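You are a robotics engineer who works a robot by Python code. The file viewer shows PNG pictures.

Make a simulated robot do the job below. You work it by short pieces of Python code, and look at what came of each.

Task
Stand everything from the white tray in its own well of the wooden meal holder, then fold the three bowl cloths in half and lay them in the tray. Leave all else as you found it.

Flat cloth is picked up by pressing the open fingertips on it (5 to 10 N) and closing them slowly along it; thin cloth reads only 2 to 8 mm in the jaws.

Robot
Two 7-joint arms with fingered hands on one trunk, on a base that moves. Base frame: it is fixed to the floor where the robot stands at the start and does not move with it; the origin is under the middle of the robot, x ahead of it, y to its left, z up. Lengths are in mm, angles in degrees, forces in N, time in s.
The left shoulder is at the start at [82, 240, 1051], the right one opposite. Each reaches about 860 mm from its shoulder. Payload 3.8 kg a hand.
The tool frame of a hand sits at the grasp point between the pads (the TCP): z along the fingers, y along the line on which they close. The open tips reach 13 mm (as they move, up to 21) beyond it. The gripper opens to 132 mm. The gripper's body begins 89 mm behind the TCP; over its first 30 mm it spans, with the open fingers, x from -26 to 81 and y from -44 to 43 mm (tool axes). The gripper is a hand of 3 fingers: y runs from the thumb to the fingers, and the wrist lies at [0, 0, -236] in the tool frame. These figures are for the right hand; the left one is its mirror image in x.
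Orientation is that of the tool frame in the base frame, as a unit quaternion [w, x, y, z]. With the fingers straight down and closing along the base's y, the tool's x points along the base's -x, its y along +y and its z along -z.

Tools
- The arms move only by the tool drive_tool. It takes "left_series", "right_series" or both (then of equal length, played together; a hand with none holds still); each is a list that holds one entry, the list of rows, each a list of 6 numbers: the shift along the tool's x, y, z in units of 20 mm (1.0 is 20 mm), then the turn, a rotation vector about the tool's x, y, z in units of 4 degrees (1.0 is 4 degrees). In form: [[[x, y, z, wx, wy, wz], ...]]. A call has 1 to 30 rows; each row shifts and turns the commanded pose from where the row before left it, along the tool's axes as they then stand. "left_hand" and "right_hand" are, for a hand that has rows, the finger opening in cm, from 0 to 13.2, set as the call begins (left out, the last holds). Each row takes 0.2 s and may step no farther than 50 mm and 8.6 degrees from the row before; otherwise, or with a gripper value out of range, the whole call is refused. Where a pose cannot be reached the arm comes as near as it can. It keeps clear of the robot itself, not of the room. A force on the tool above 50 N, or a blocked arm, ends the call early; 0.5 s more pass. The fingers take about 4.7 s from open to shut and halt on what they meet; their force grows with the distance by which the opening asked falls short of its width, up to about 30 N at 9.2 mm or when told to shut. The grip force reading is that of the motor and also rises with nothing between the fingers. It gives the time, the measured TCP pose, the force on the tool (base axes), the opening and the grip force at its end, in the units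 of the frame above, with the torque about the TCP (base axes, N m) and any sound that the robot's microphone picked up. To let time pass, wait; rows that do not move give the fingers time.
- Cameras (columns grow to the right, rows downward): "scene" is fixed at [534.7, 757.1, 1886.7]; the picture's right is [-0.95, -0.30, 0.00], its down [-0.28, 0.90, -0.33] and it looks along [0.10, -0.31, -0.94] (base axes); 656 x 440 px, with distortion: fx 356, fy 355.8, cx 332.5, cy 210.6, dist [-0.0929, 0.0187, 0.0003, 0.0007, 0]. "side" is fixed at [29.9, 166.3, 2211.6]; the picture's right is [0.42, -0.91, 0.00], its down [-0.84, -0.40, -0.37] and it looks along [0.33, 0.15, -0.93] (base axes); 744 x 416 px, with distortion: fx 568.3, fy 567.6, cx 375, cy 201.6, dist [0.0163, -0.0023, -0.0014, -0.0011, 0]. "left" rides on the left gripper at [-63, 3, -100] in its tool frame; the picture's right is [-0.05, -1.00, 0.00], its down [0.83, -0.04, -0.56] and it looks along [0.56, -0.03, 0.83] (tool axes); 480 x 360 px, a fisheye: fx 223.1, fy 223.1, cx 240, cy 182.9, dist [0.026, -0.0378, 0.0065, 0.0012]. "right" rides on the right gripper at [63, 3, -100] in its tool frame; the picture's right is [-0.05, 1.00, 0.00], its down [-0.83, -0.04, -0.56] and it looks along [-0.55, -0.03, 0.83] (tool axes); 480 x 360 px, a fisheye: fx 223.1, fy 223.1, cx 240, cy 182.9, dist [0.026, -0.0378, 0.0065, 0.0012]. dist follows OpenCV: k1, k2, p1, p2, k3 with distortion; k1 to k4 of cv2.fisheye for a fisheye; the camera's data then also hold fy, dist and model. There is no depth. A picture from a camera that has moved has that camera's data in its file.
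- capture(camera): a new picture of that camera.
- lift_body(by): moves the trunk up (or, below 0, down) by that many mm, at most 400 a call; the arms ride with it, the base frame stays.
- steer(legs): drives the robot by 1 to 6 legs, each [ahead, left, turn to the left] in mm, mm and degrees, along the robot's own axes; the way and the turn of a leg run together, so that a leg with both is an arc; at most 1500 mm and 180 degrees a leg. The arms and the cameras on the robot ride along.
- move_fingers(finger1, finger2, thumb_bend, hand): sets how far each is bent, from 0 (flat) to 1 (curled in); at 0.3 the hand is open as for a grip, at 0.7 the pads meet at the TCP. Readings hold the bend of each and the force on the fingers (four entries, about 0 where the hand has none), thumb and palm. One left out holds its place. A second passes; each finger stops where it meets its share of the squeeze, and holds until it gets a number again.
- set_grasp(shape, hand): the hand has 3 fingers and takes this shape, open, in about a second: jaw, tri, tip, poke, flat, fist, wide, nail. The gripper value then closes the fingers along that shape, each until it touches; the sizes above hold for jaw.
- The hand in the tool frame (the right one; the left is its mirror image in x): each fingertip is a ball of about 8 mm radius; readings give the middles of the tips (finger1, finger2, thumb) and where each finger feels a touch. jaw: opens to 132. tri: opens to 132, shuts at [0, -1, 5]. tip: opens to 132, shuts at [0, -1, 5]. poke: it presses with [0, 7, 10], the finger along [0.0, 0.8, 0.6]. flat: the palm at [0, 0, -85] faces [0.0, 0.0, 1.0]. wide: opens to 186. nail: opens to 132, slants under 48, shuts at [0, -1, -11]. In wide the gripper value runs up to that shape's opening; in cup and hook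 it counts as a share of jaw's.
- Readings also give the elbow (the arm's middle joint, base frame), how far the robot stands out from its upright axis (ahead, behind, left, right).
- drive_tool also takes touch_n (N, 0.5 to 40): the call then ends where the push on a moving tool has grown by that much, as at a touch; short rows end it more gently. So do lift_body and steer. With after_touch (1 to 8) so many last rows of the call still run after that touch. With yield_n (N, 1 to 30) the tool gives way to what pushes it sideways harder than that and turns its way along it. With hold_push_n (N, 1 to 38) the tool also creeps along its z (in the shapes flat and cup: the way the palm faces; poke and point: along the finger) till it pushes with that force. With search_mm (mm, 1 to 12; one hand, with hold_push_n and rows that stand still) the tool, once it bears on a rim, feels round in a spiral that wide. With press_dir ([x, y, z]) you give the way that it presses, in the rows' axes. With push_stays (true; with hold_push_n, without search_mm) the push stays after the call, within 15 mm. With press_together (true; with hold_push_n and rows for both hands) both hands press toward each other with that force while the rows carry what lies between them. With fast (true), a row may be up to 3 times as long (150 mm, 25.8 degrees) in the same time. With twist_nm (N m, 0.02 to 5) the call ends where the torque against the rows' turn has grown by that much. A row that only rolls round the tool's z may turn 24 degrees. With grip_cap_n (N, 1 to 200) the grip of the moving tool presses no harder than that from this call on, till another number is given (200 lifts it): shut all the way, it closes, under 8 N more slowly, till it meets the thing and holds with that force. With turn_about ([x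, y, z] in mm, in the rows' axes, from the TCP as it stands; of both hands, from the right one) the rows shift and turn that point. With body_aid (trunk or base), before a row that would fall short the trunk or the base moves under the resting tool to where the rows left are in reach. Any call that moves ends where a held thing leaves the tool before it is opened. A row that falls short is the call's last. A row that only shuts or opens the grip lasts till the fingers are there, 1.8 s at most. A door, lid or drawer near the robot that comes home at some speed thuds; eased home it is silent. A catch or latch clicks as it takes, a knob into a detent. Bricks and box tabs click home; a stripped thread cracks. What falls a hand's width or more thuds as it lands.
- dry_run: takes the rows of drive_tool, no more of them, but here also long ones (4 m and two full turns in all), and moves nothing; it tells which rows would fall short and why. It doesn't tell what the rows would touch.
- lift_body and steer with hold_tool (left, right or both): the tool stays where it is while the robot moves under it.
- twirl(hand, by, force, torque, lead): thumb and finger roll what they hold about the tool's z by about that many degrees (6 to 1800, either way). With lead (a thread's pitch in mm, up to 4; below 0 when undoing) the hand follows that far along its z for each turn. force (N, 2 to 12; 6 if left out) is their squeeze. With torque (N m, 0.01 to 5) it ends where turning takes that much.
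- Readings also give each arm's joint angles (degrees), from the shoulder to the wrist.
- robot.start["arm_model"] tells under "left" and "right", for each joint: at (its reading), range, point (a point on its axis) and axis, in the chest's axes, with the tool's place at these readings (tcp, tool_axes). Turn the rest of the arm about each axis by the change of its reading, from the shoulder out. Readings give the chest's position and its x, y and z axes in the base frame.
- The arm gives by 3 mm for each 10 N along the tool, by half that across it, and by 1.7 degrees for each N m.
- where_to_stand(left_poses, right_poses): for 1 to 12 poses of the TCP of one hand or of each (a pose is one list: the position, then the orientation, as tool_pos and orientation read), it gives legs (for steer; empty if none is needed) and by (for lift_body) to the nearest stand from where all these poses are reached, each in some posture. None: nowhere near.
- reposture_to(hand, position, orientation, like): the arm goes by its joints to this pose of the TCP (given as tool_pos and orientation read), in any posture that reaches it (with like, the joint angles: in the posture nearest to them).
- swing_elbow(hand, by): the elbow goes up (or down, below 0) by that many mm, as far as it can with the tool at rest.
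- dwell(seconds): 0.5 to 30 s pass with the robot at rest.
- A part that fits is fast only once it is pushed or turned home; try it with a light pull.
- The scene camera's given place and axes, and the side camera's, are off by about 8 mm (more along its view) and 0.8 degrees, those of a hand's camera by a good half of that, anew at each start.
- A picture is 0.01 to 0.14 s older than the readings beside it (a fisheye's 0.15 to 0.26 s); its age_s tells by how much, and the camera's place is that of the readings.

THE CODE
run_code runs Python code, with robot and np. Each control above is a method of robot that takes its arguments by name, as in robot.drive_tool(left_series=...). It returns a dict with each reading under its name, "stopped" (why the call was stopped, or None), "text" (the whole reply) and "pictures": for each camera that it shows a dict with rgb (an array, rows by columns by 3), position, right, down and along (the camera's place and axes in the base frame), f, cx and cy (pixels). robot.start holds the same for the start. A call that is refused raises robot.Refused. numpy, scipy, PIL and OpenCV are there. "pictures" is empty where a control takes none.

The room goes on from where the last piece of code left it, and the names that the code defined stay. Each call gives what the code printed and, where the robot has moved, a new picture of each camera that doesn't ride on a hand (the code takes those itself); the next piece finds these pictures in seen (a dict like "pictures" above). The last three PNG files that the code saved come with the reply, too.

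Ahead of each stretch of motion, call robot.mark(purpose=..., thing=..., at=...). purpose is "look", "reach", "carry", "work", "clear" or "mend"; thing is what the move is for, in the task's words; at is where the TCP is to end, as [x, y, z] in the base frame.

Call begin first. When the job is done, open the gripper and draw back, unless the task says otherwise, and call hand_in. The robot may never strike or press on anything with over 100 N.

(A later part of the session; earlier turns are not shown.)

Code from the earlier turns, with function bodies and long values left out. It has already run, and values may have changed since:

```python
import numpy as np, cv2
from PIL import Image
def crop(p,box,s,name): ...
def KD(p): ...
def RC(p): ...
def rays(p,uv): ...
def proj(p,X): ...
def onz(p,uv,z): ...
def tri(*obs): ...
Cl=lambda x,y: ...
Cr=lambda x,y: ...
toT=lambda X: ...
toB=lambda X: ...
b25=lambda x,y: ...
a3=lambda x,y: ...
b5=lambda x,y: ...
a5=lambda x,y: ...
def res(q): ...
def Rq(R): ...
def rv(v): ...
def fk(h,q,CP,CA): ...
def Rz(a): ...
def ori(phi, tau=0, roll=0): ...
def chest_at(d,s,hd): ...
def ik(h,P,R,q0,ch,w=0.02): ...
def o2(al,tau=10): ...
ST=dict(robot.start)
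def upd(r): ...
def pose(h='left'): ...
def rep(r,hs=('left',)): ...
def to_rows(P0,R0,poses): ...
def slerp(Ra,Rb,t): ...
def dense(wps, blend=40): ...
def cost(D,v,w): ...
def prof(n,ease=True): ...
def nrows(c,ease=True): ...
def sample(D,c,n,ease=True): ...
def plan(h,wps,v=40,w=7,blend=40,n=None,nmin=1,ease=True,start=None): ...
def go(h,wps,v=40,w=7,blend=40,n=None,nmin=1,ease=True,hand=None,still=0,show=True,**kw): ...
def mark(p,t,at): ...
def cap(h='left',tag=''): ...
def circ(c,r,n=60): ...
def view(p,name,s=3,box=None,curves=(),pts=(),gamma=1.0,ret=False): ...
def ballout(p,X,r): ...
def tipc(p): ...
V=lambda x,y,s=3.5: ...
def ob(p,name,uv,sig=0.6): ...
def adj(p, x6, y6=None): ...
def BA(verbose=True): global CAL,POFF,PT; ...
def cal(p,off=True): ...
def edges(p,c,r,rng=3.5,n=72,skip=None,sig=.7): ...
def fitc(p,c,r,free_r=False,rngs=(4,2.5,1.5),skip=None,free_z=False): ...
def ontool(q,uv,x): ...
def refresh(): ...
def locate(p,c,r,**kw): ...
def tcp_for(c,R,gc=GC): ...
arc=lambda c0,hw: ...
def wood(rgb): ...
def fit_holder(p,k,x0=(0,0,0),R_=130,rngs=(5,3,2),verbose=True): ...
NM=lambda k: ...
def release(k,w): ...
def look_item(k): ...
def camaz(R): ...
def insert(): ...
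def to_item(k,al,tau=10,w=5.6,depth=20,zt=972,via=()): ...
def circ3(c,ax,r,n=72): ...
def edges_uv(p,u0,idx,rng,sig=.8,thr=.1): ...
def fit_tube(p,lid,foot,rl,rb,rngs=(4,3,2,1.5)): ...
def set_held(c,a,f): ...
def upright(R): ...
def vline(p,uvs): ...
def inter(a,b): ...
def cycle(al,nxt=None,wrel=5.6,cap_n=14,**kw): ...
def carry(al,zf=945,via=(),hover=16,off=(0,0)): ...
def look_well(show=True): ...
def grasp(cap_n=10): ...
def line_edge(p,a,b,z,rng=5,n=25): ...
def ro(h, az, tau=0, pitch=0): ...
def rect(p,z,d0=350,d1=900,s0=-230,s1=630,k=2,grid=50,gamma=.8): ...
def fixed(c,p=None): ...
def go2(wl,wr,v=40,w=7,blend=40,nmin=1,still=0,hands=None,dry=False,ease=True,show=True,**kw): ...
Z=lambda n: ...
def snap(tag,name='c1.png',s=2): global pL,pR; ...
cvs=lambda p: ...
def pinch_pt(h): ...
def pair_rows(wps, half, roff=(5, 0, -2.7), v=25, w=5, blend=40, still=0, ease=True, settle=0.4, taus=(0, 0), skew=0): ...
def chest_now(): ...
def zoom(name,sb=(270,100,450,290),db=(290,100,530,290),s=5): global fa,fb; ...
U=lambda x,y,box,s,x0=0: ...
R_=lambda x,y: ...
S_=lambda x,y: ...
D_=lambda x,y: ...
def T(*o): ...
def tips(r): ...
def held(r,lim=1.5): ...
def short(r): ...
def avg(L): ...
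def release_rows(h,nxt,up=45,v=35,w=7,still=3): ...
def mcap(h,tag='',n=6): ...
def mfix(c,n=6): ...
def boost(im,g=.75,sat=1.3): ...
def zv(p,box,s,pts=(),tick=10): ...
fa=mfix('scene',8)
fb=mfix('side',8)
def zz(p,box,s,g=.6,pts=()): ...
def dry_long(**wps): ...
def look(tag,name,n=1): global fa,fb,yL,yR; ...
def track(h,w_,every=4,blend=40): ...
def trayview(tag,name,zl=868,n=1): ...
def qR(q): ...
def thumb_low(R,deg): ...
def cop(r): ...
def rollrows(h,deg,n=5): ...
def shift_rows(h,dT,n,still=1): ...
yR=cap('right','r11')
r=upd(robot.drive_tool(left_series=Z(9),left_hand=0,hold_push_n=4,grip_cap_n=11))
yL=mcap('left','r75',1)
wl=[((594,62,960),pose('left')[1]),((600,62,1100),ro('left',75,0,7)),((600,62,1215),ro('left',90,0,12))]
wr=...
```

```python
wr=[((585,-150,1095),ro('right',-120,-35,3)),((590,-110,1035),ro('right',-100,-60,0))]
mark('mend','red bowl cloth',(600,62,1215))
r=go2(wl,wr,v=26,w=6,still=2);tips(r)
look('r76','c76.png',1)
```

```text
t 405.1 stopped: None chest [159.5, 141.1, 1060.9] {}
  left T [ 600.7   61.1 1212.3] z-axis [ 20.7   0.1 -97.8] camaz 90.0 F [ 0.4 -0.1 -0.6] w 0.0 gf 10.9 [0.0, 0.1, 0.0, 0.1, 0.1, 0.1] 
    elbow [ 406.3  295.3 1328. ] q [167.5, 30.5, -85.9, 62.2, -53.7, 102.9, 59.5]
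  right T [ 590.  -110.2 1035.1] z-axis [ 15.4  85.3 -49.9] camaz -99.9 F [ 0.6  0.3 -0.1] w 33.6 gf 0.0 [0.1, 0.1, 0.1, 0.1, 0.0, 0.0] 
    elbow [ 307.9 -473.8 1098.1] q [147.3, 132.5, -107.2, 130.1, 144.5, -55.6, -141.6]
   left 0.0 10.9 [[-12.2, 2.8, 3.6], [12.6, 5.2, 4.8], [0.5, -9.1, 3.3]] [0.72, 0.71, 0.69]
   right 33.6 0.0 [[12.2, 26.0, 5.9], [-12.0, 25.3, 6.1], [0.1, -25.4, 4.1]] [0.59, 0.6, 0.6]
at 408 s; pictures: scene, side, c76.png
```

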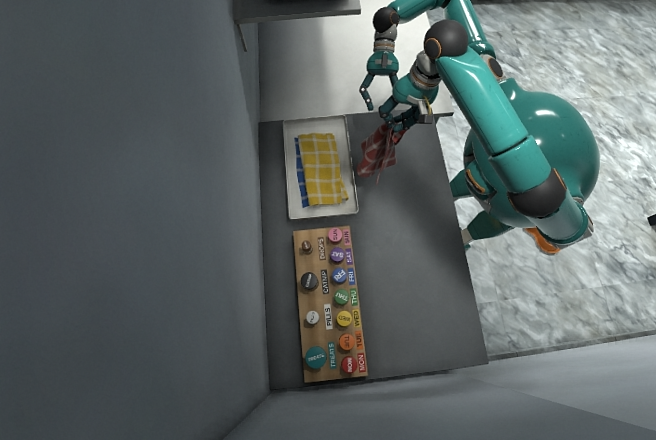

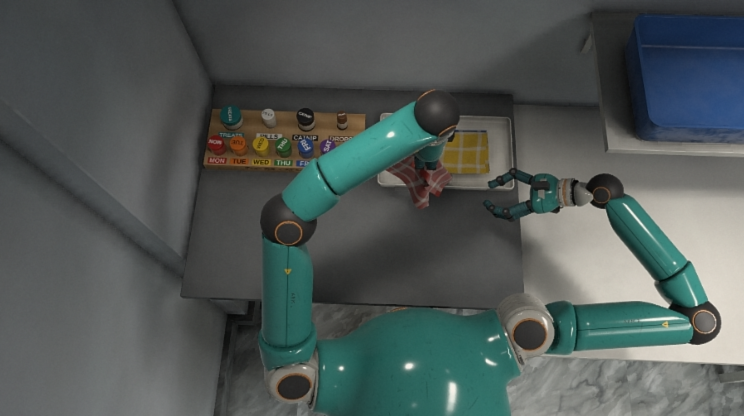

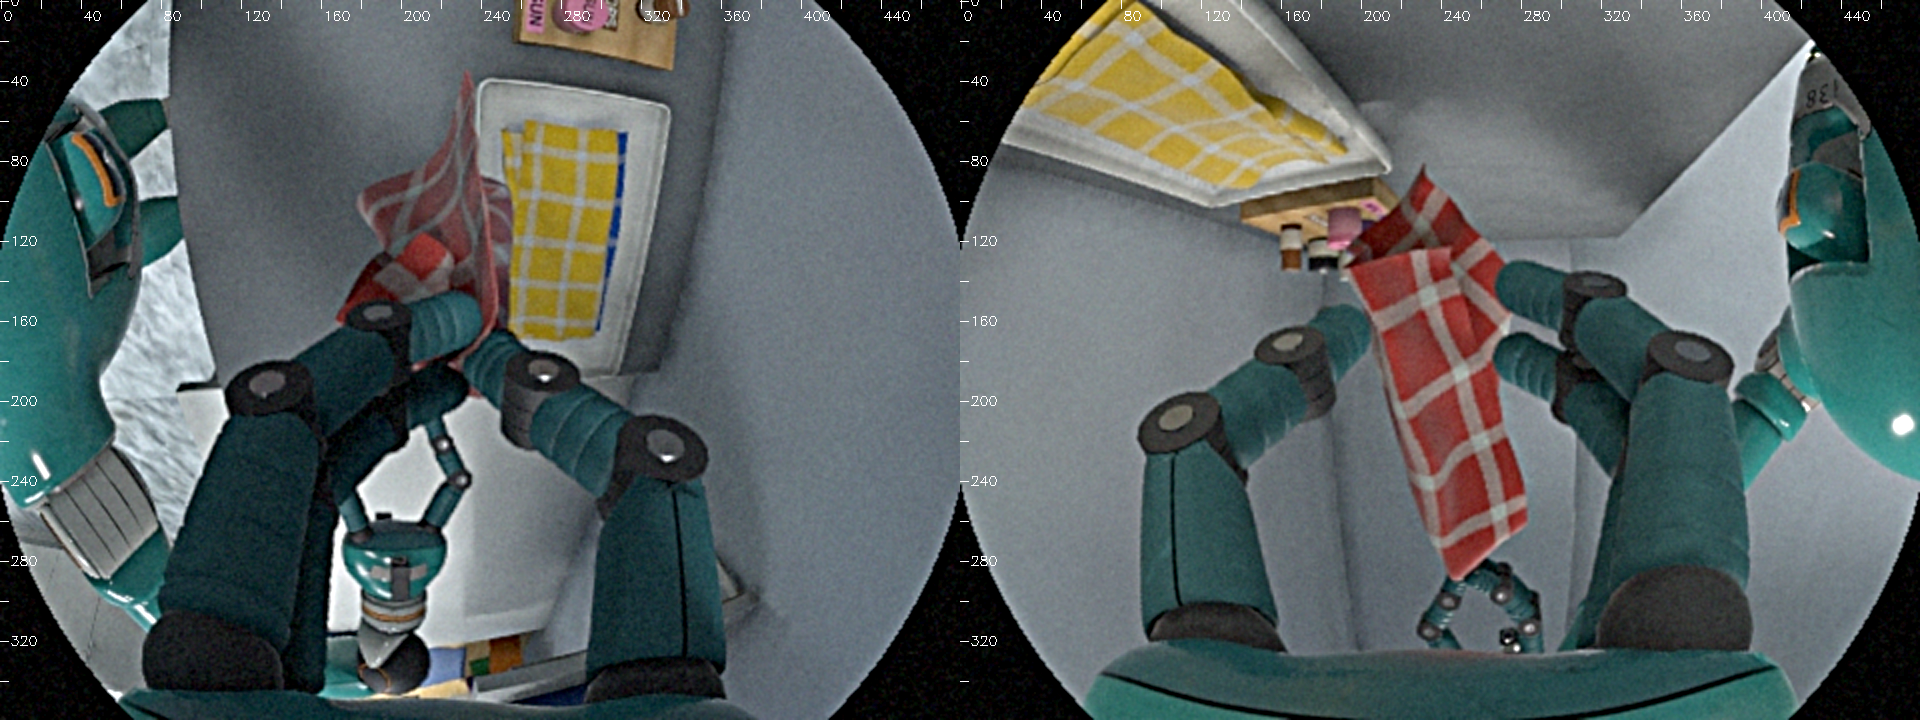

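```python
pL=cal(yL,False);pR=cal(yR,False)
def epi(p,uv,ds): 
    d=rays(p,uv)[0];return np.array([p['position']+d*x for x in ds])
ds=[200,220,240,260,280,300]
E=epi(pR,(245,123),ds);print(toT(E))
a=zz(yR,(170,70,300,300),4)
b=zz(yL,(150,20,280,250),4,pts=proj(pL,E))
c=zz(fb,(395,150,465,220),6.57,pts=proj(fb,E))[:460,:460];d=zz(fa,(345,115,415,185),6.57,pts=proj(fa,E))[:460,:460]
cd=np.vstack([c,d]);cd=cv2.resize(cd,(460,920))
Image.fromarray(np.hstack([a,b,cd])).save('c77.png')
print(proj(pL,E).round(),proj(fb,E).round(),proj(fa,E).round())
```

```text
[[600.4 -34.3 990.9]
 [603.9 -15.  987. ]
 [607.3   4.3 983. ]
 [610.7  23.7 979.1]
 [614.1  43.  975.2]
 [617.5  62.3 971.2]]
[[204. 155.]
 [206. 143.]
 [208. 130.]
 [209. 117.]
 [212. 104.]
 [214.  91.]] [[457. 194.]
 [448. 193.]
 [440. 192.]
 [432. 191.]
 [424. 190.]
 [415. 189.]] [[377. 136.]
 [376. 142.]
 [376. 149.]
 [376. 156.]
 [375. 162.]
 [375. 169.]]
at 408 s; pictures: c77.png
```

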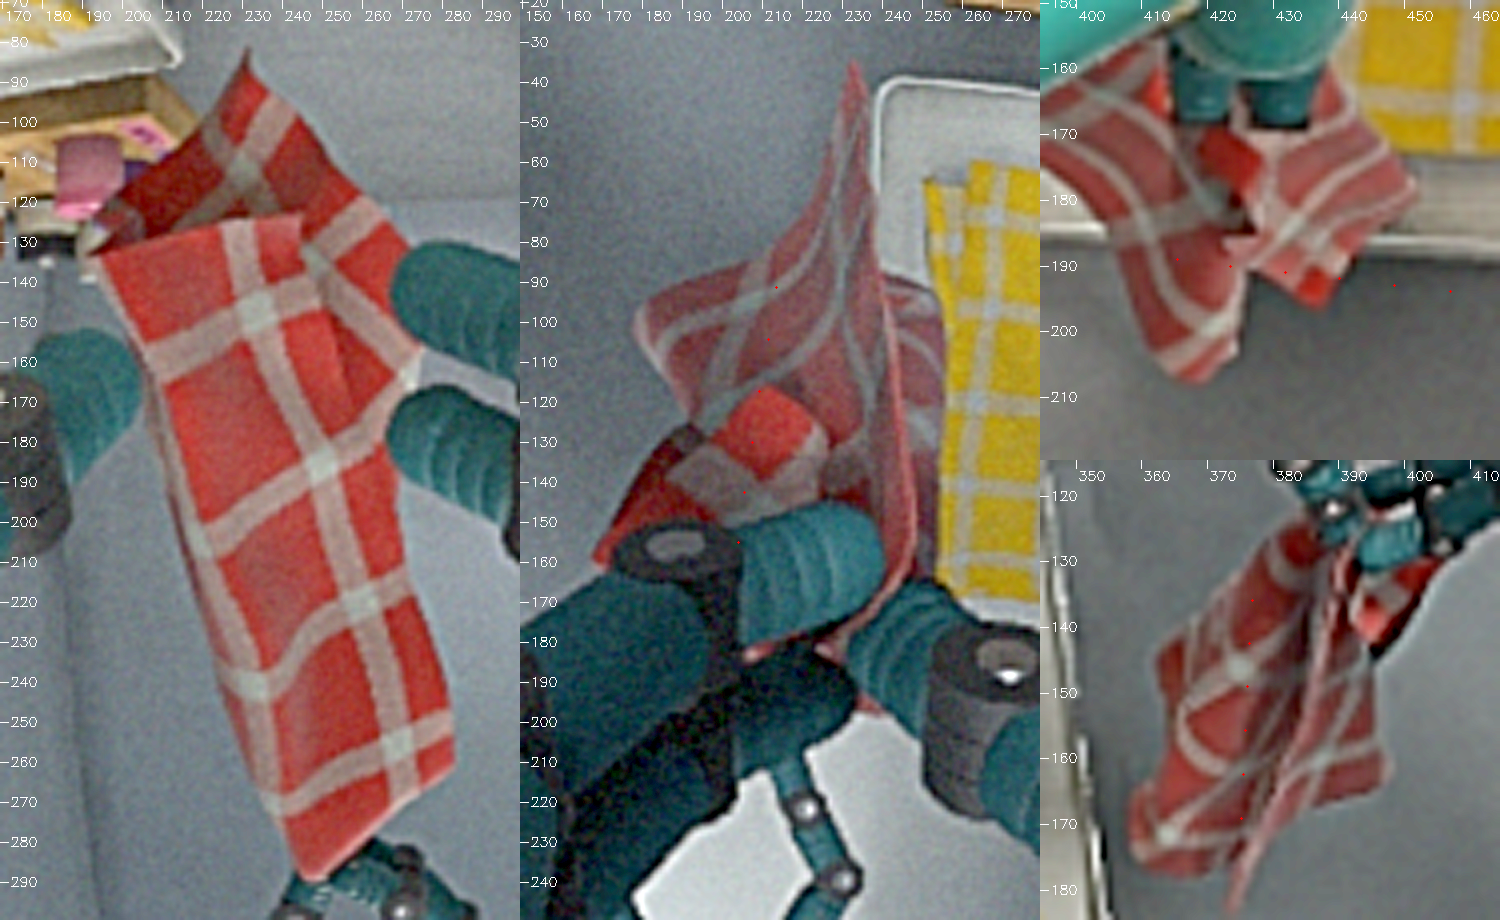

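```python
X,e=tri((pL,(233,35)),(fa,(374.5,185)));print('C3',toT(X),e)
P,R=pose('left');ang=185
n=15;fr=np.diff(np.r_[0,0.5-0.5*np.cos(np.pi*np.arange(1,n+1)/n)])
rows=[[0,0,0,0,0,float(ang*f/4)] for f in fr]+[[0.]*6]*3
rel=toT(X)-toT(P);a=np.radians(-ang);C=toT(P)+np.array([rel[0]*np.cos(a)-rel[1]*np.sin(a),rel[0]*np.sin(a)+rel[1]*np.cos(a),rel[2]]);print('pred',C)
Rr=ro('right',-98,-62,0);tg=C+np.array([0,0,12])-55*toT(Rr[:,2])
ok=990<C[2]<1120 and -60<C[1]<20
if not ok: tg=np.array([590,-105,1060.])
tg[1]=min(tg[1],-85);print('tg',tg)
s=pose('right');D=dense([s,(toB(tg),Rr)],40);c=cost(D,20,5);rr=to_rows(*s,sample(D,c,n,True))+[[0.]*6]*3
t=robot.dry_run(left_series=[rows],right_series=[rr])['text'];print(t[:300])
if t.startswith('every row'):
    mark('mend','red bowl cloth',tg)
    r=upd(robot.drive_tool(left_series=[rows],right_series=[rr]));rep(r,('left','right'));tips(r)
    look('r78','c78.png',1)
```

```text
C3 [ 634.4  141.2 1036.7] 4.507447397776902
pred [ 560.2  -15.7 1036.7]
tg [ 553.4  -85.  1074.5]
every row is in reach
left fingertips at the last pose, as now bent (base frame): [[536.0, 282.0, 1209.0], [531.0, 306.0, 1209.0], [521.0, 290.0, 1208.0]]
right fingertips at the last pose, as now bent (base frame): [[518.0, 132.0, 1061.0], [516.0, 142.0, 1083.0], [567.0, 149.0, 1073.0]]
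t 413.5 stopped: None chest [159.8, 140.9, 1060.4] {}
  left T [ 601.    62.1 1212.6] z-axis [ 20.8  -0.3 -97.8] camaz -94.8 F [ 0.6  0.2 -0.5] w 0.0 gf 11.0 [0.0, 0.1, 0.0, 0.0, 0.0, 0.0] 
    elbow [ 445.6  294.7 1288.1] q [156.7, 27.7, -63.4, 62.2, -71.2, 113.9, -119.4]
  right T [ 554.   -85.3 1074.6] z-axis [ 11.9  87.3 -47.2] camaz -98.0 F [ 0.5  0.2 -0.2] w 33.6 gf 0.0 [0.0, 0.0, 0.1, 0.1, 0.0, 0.1] 
    elbow [ 305.5 -474.  1097.1] q [149.5, 133.2, -99.8, 134.9, 147.4, -56.6, -133.7]
   left 0.0 11.0 [[-11.7, 1.6, 3.7], [12.6, 5.2, 4.8], [0.5, -8.2, 3.1]] [0.72, 0.71, 0.69]
   right 33.6 0.0 [[12.2, 26.0, 5.9], [-12.0, 25.3, 6.1], [0.1, -25.4, 4.1]] [0.59, 0.6, 0.6]
at 414 s; pictures: scene, side, c78.png
```

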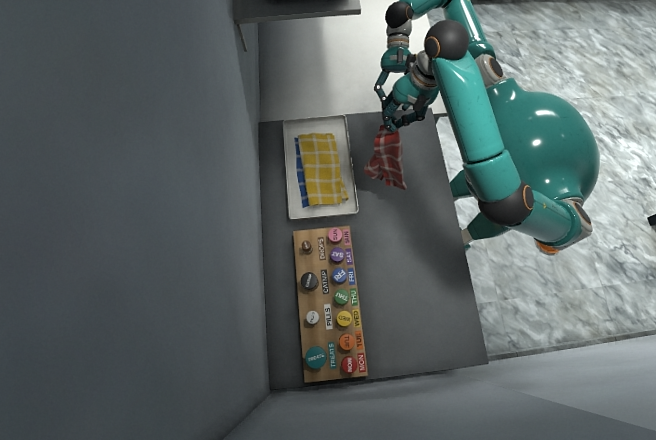

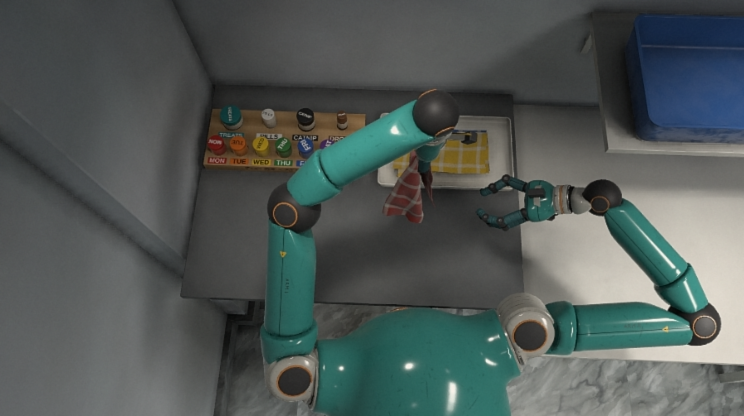

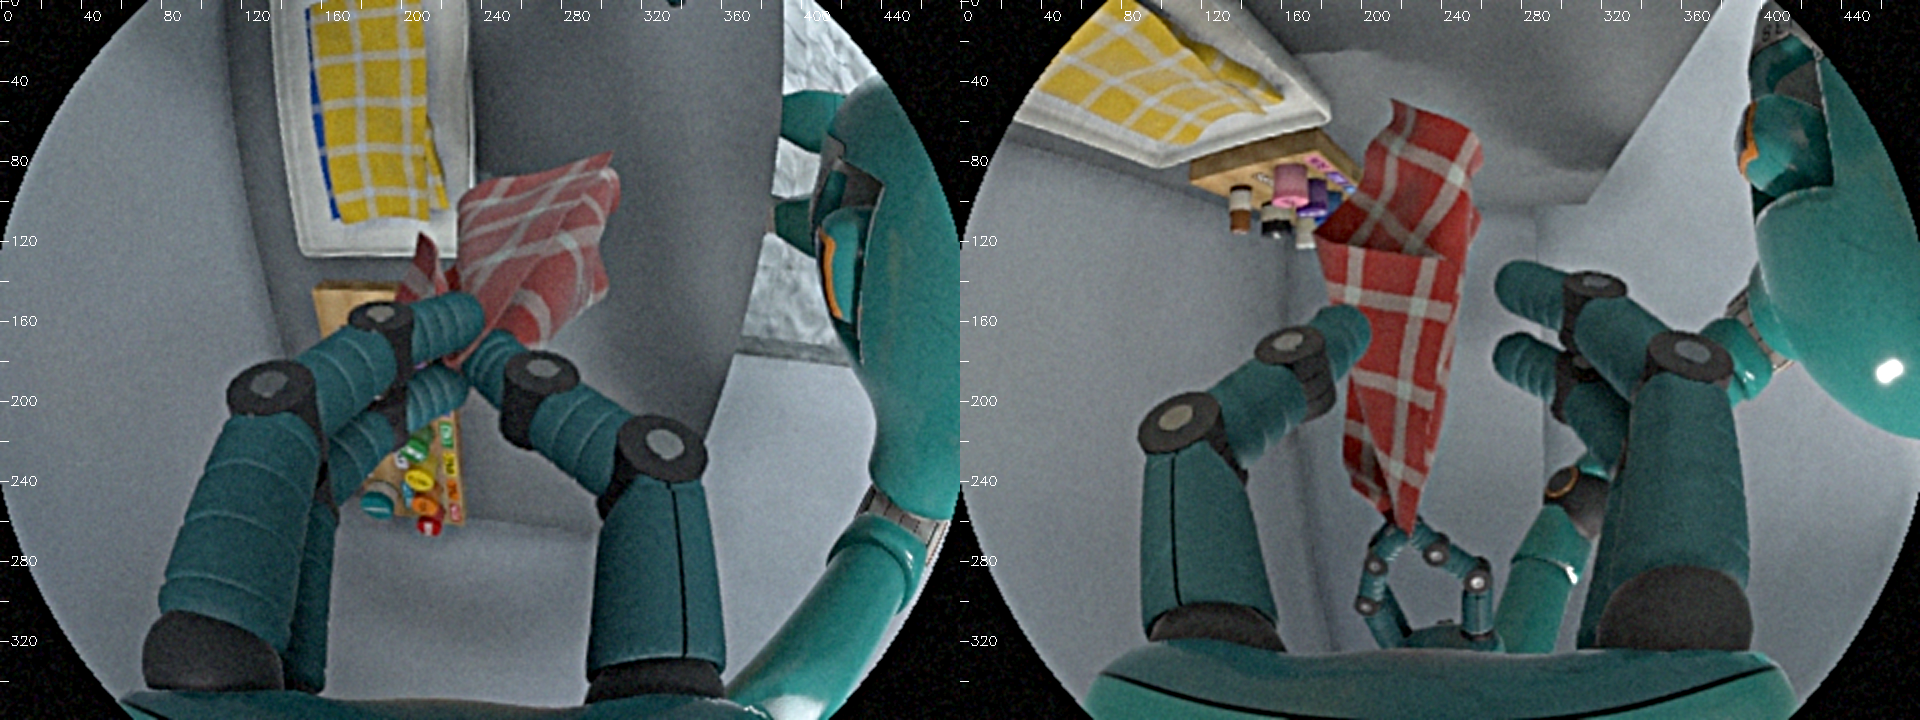

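```python
look('r79','c79.png',1)
pL=cal(yL,False);pR=cal(yR,False)
a=zz(yR,(150,40,300,280),4)
b=zz(yL,(150,20,330,260),4)
c=zz(fb,(380,150,460,230),6)[:480,:480];d=zz(fa,(345,115,425,195),6)[:480,:480]
Image.fromarray(np.hstack([a,b,np.vstack([c,d])])).save('c79b.png')
```

```text
at 414 s; pictures: c79.png, c79b.png
```

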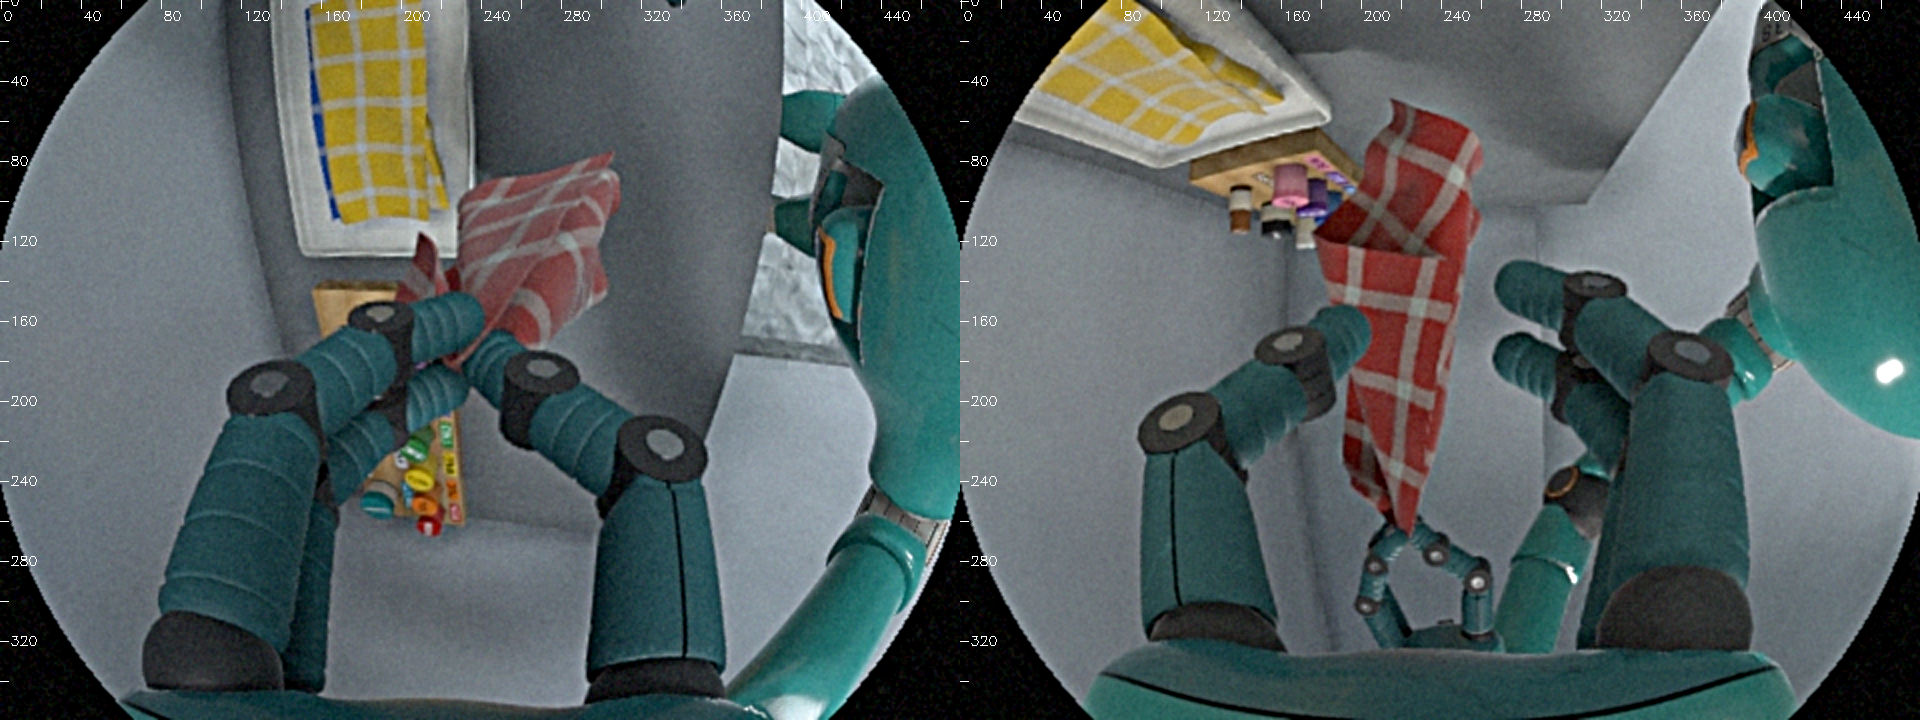

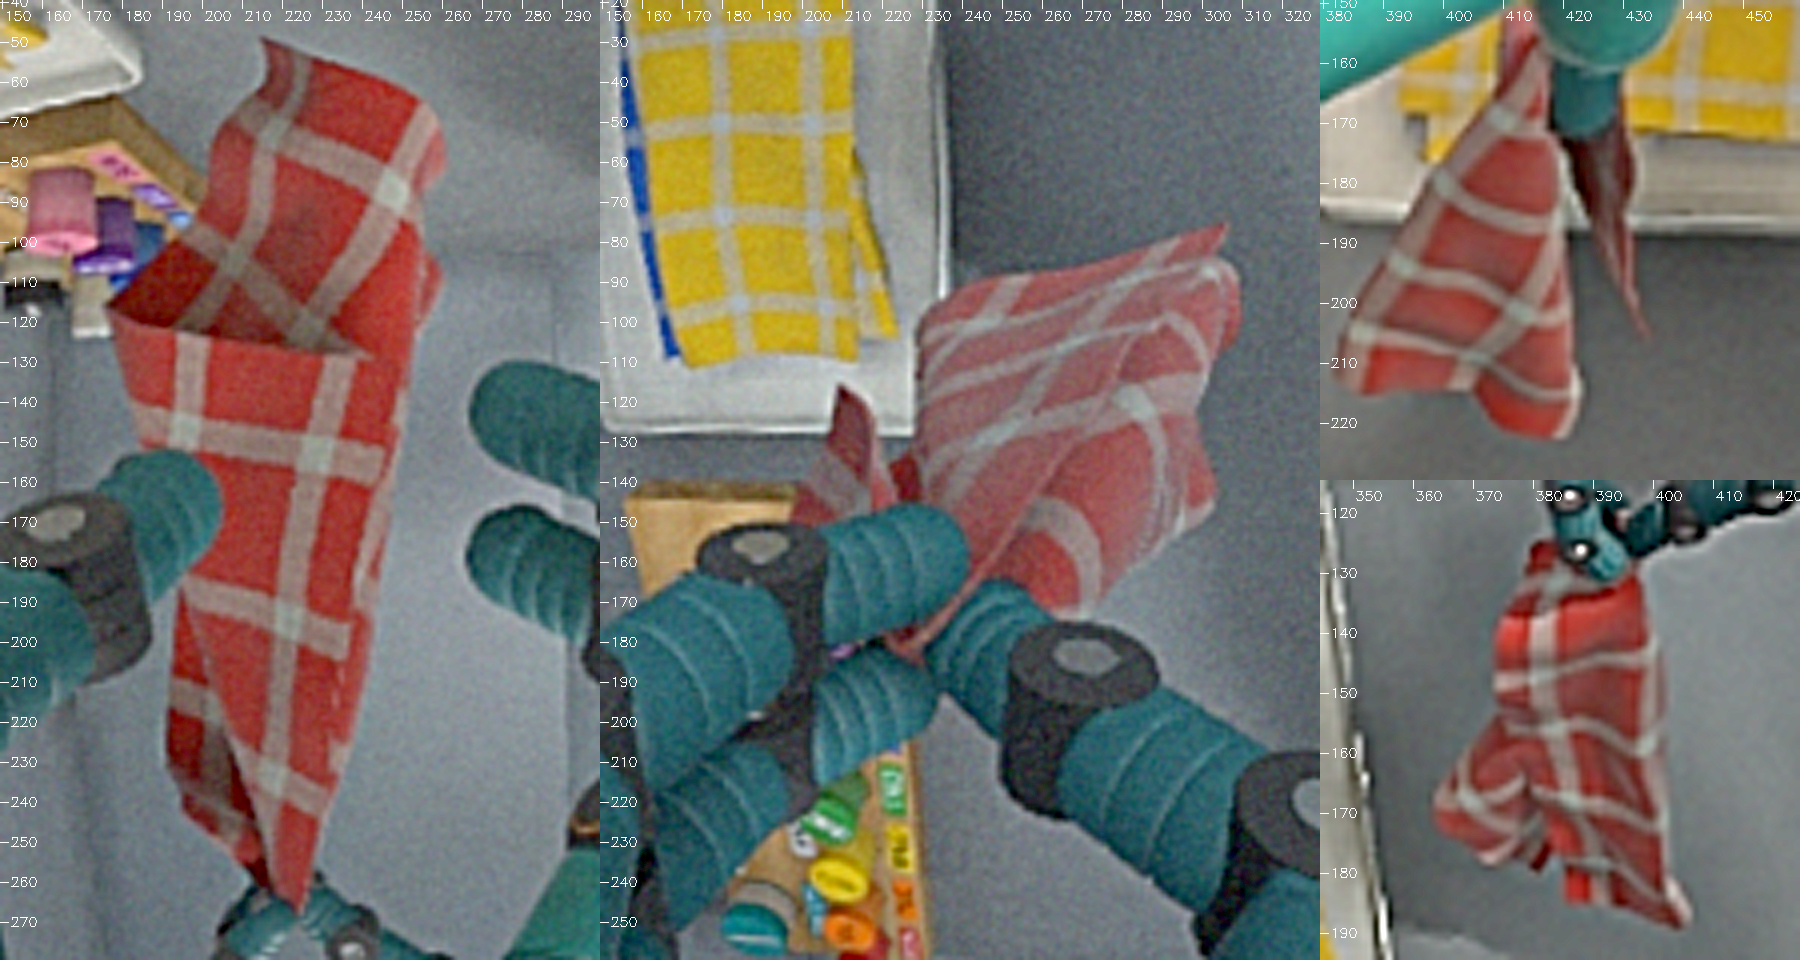

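```python
C,e=tri((pL,(305,76)),(pR,(243,129)),(fb,(434.5,206)));print('C3',toT(C),e)
for nm,o in {'C3 LR':((pL,(305,76)),(pR,(243,129))),'C3 R+side':((fb,(434.5,206)),(pR,(243,129))),'s1':((pL,(288,82)),(pR,(233,128))),'s2':((pL,(252,88)),(pR,(198,123))),'fold':((pL,(230,100)),(pR,(176,116))),'bottom':((pR,(215,49)),(fa,(378,179)))}.items():
    X,e=tri(*o);print(nm,toT(X),round(e,1))
print(toT(pose('left')[0]))
```

```text
C3 [ 559.1   24.2 1031.8] 8.804203894448706
C3 LR [ 562.4   25.9 1033.8] 5.6
C3 R+side [ 560.4   21.6 1031.1] 7.5
s1 [ 578.5   35.7 1030.1] 1.9
s2 [ 623.4   46.7 1019. ] 1.1
fold [ 659.3   66.2 1002.6] 3.0
bottom [605.4  68.  912.8] 2.4
[ 601.    62.1 1212.6]
at 414 s; pictures: none, as the robot has not moved
```

```python
P,R=pose('left');ang=-60
n=9;fr=np.diff(np.r_[0,0.5-0.5*np.cos(np.pi*np.arange(1,n+1)/n)])
rows=[[0,0,0,0,0,float(ang*f/4)] for f in fr]+[[0.]*6]*3
Rr=ro('right',-100,-62,0);tg=np.array([613,9,1033+12.])-68*toT(Rr[:,2]);print(tg)
s=pose('right');D=dense([s,(toB(tg),Rr)],40);c=cost(D,20,5);rr=to_rows(*s,sample(D,c,n,True))+[[0.]*6]*3
mark('mend','red bowl cloth',tg)
r=upd(robot.drive_tool(left_series=[rows],right_series=[rr]));rep(r,('left','right'));tips(r)
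look('r80','c80.png',1)
pL=cal(yL,False);pR=cal(yR,False)
a=zz(yR,(150,40,300,280),4)
b=zz(yL,(150,20,330,260),4)
c=zz(fb,(390,150,470,230),6)[:480,:480];d=zz(fa,(345,115,425,195),6)[:480,:480]
Image.fromarray(np.hstack([a,b,np.vstack([c,d])])).save('c80b.png')
```

```text
[ 602.6  -50.1 1076.9]
t 416.5 stopped: None chest [159.4, 140.9, 1062.2] {}
  left T [ 600.8   61.8 1212.5] z-axis [ 20.2   0.3 -97.9] camaz -35.8 F [ 0.3 -0.2 -0.9] w 0.0 gf 10.8 [0.0, 0.0, 0.0, 0.0, 0.0, 0.1] 
    elbow [ 434.5  295.2 1301.1] q [159.4, 28.7, -69.7, 61.9, -66.3, 110.9, -61.3]
  right T [ 602.5  -49.2 1077.2] z-axis [ 15.1  87.  -46.9] camaz -100.5 F [ 0.7  0.2 -0.2] w 33.6 gf 0.0 [0.1, 0.1, 0.0, 0.1, 0.0, 0.1] 
    elbow [ 359.  -463.  1132.9] q [147.2, 121.7, -101.9, 130.7, 145.6, -46.6, -132.1]
   left 0.0 10.8 [[-11.7, 1.6, 3.7], [12.2, 5.3, 6.2], [0.5, -8.2, 3.1]] [0.72, 0.71, 0.69]
   right 33.6 0.0 [[12.2, 26.0, 5.9], [-12.0, 25.3, 6.1], [0.1, -25.4, 4.1]] [0.59, 0.6, 0.6]
at 417 s; pictures: scene, side, c80.png, c80b.png
```

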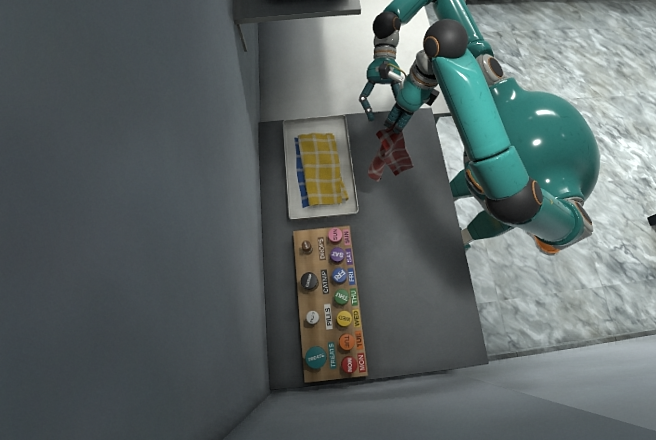

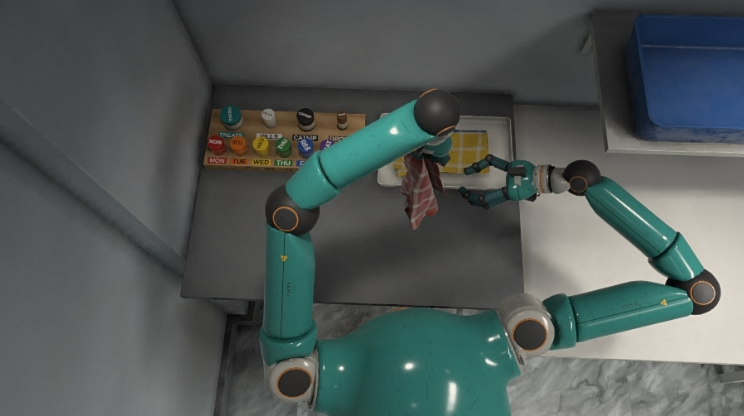

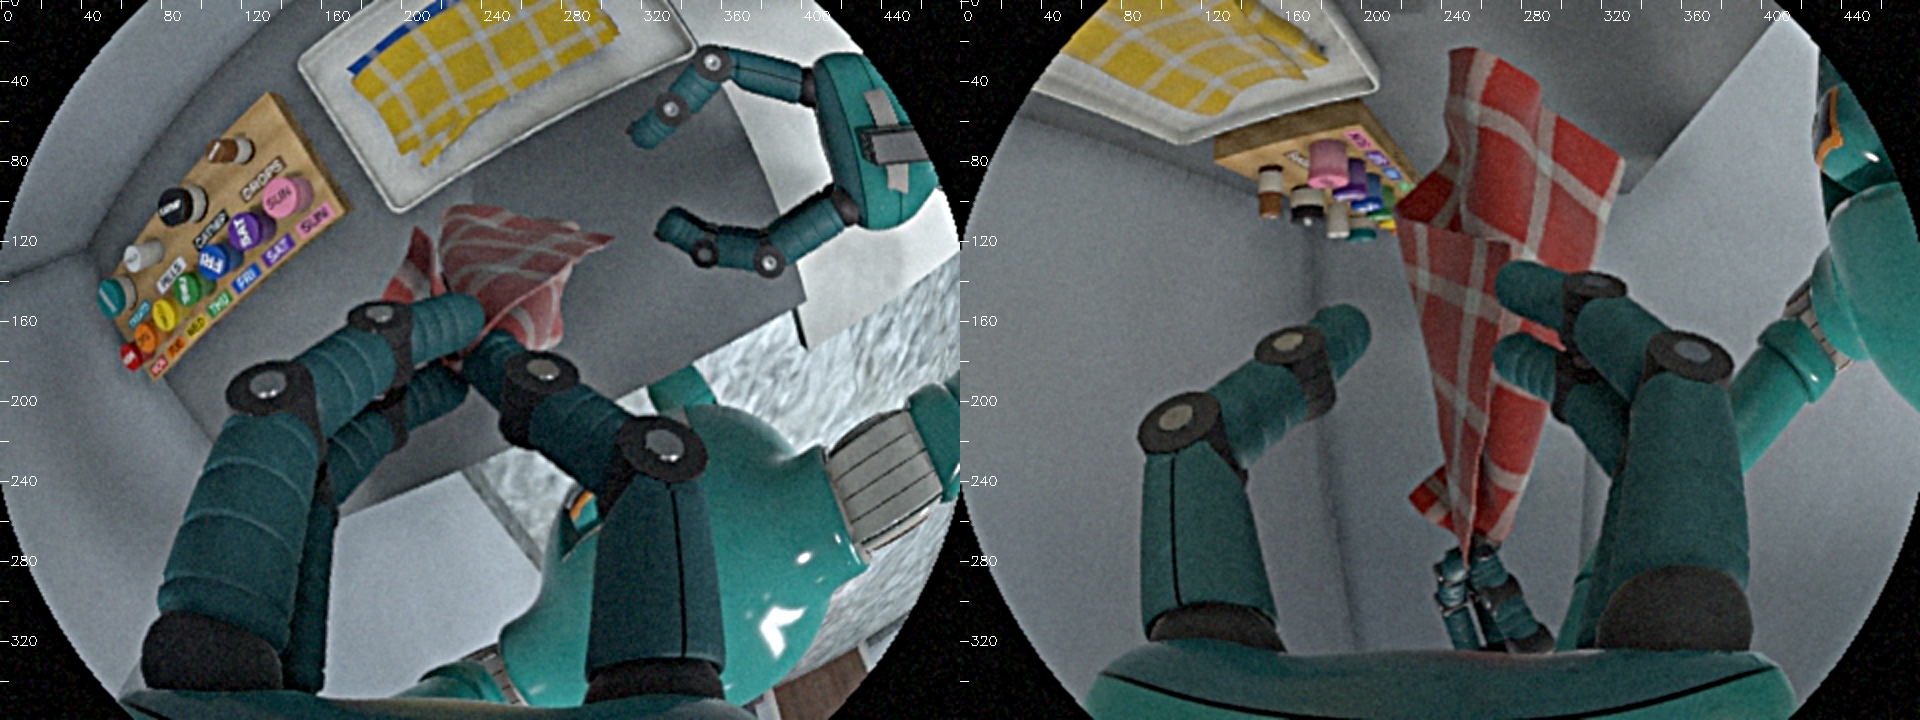

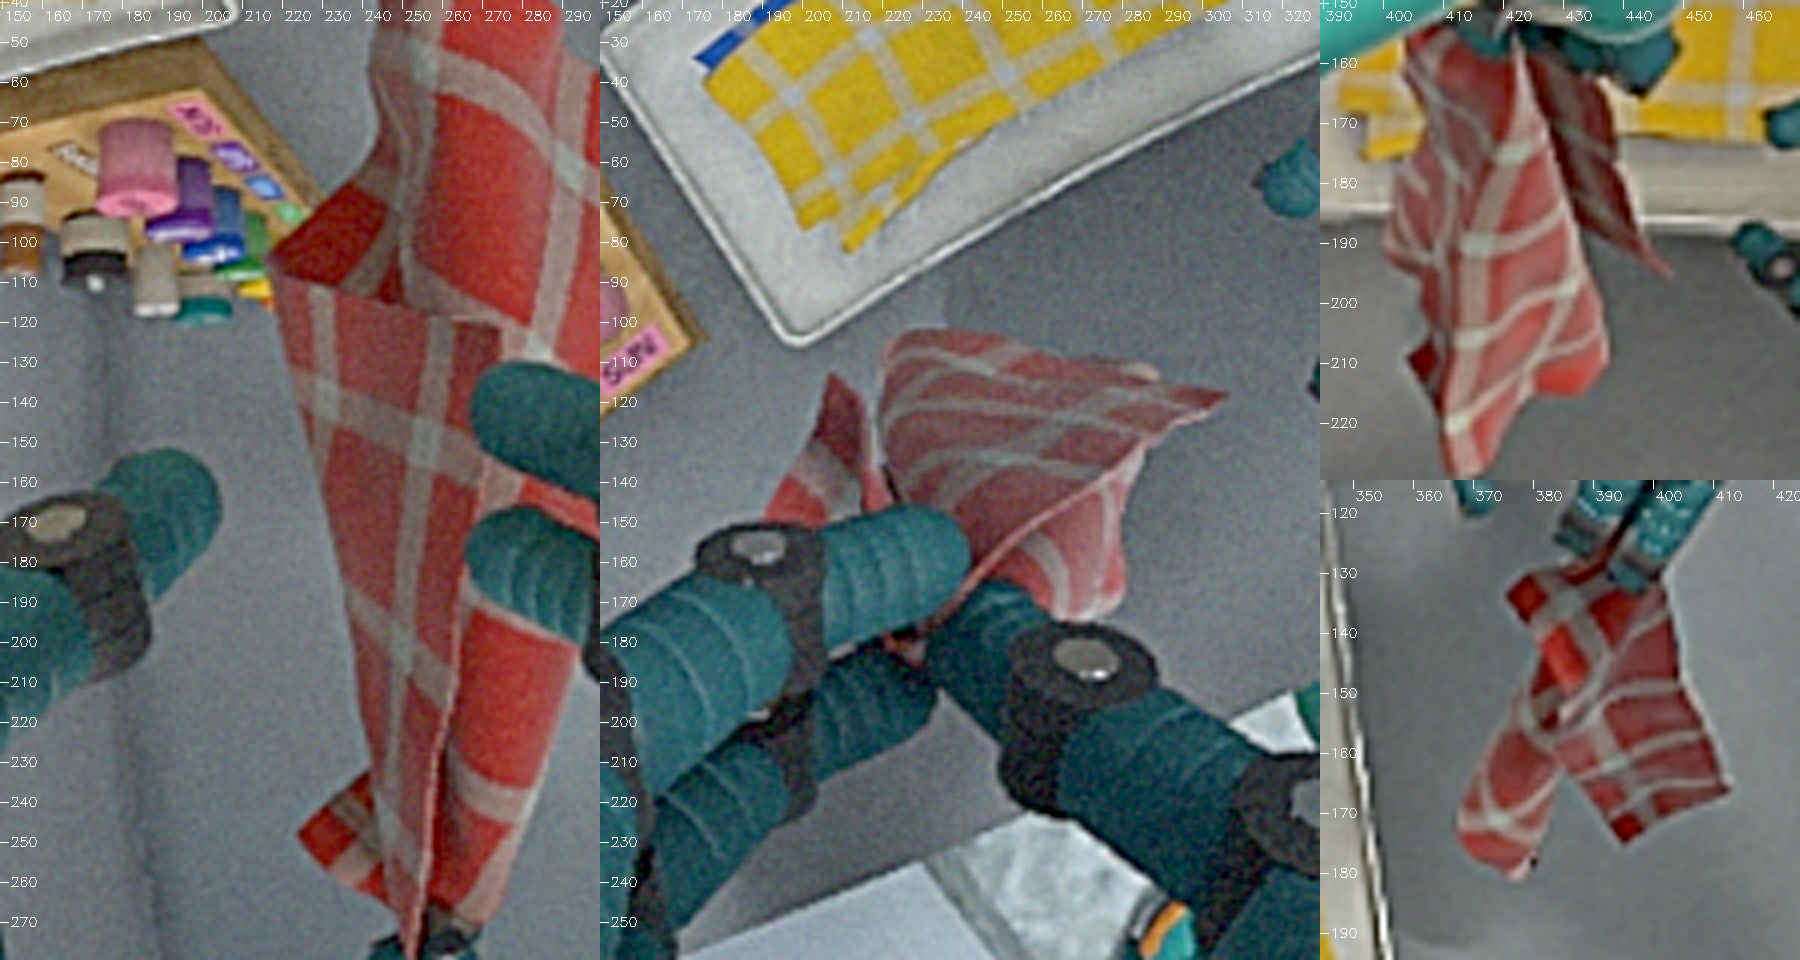

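```python
Pr,Rr=pose('right')
for nm,o in {'C3 LR':((pL,(306,118)),(pR,(275,121))),'C3 R+side':((fb,(448,195)),(pR,(275,121))),'s1':((pL,(283,114)),(pR,(258,118))),'s2':((pL,(246,104)),(pR,(229,110))),'cross':((pL,(268,124)),(pR,(255,149))),'edge31':((pL,(284,131)),(pR,(270,157)))}.items():
    X,e=tri(*o);print(nm,toT(X),round(e,1),'tool',(Rr.T@(X-Pr)).round(1))
# the right fingertips seen from the left camera, to check the offset between the arms
t=np.array(ST['right_fingertips']);print(proj(pL,Pr+t@Rr.T).round(1))
Image.fromarray(zv(yL,(290,40,370,140),8)).save('c81.png')
```

```text
C3 LR [ 581.5   -2.8 1041.1] 3.4 tool [12.3 28.6 54.2]
C3 R+side [ 581.    -7.2 1039.7] 3.9 tool [15.6 28.3 50.9]
s1 [ 597.4   19.8 1033.7] 2.3 tool [ 7.  16.7 79.7]
s2 [ 631.1   55.2 1016.3] 2.0 tool [  3.1 -10.4 123.7]
cross [ 601.5   40.8 1059.2] 4.6 tool [-25.6  16.5  86.6]
edge31 [ 587.    28.9 1067.5] 4.7 tool [-26.1  28.8  70.2]
[[341.4 105. ]
 [338.  108.8]
 [326.9  62. ]]
at 417 s; pictures: c81.png
```

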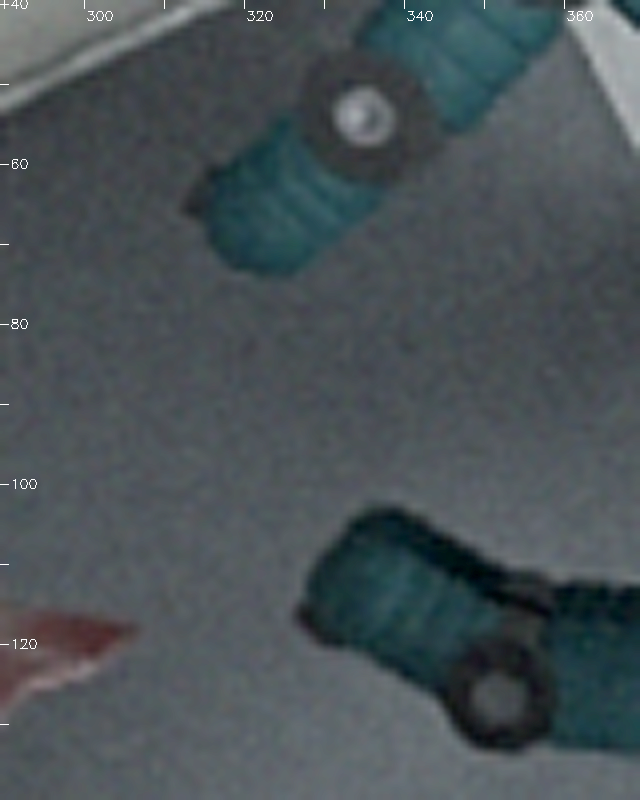

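```python
Rn=ro('right',-113,-62,0)
fin=toT(Pr+Rr@np.array([-6,20,71.]));w1=fin-42*toT(Rn[:,2])
print(w1,fin)
wr=[(w1,Rn),(fin,Rn)]
track('right',wr,every=3,blend=15)
mark('mend','red bowl cloth',fin)
r=go('right',wr,v=12,w=3,blend=15,still=1)
look('r82','c82.png',1)
pL=cal(yL,False);pR=cal(yR,False)
a=zz(yR,(170,110,310,280),5)
b=zz(yL,(200,40,370,210),5)
Image.fromarray(np.hstack([a,b])).save('c82b.png')
```

```text
[ 579.5  -15.3 1069. ] [ 594.    18.8 1049.3]
right [ 602.5  -49.2 1077.2] elbow [ 359.1 -463.1 1133.8] wrist [ 566.9 -254.8 1188.2] 0.0 [ 147.2  121.6 -101.9  130.6  145.5  -46.5 -132. ]
right [ 587.8  -27.5 1071.9] elbow [ 351.5 -465.3 1129.8] wrist [ 522.6 -225.7 1183.1] 0.1 [ 148.2  123.2  -99.6  141.   129.1  -38.  -109.3]
right [ 584.7   -3.2 1062. ] elbow [ 383.  -456.7 1133.1] wrist [ 527.5 -199.4 1182.5] 15.5 [ 167.   118.3 -118.5  141.   118.2  -37.5  -96.6]
right [ 594.    18.8 1049.3] elbow [ 404.  -444.7 1156. ] wrist [ 536.  -176.5 1168.9] 14.9 [ 167.   112.2 -123.3  141.   112.6  -30.3  -92.1]
right [ 594.    18.8 1049.3] elbow [ 404.  -444.7 1156. ] wrist [ 536.  -176.5 1168.9] 14.9 [ 167.   112.2 -123.3  141.   112.6  -30.3  -92.1]
t 420.2 stopped: None chest [159.6, 141.0, 1061.7] {}
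  right T [ 593.8   18.2 1049.3] z-axis [ 34.6  81.4 -46.6] camaz -112.6 F [ 0.5  0.3 -0.1] w 33.6 gf 0.2 [0.0, 0.0, 0.0, 0.0, 0.0, 0.1] 
    elbow [ 350.1 -410.3 1248.1] q [53.2, 130.8, -14.1, 143.6, 161.4, -9.3, -130.4]
at 421 s; pictures: scene, side, c82.png, c82b.png
```

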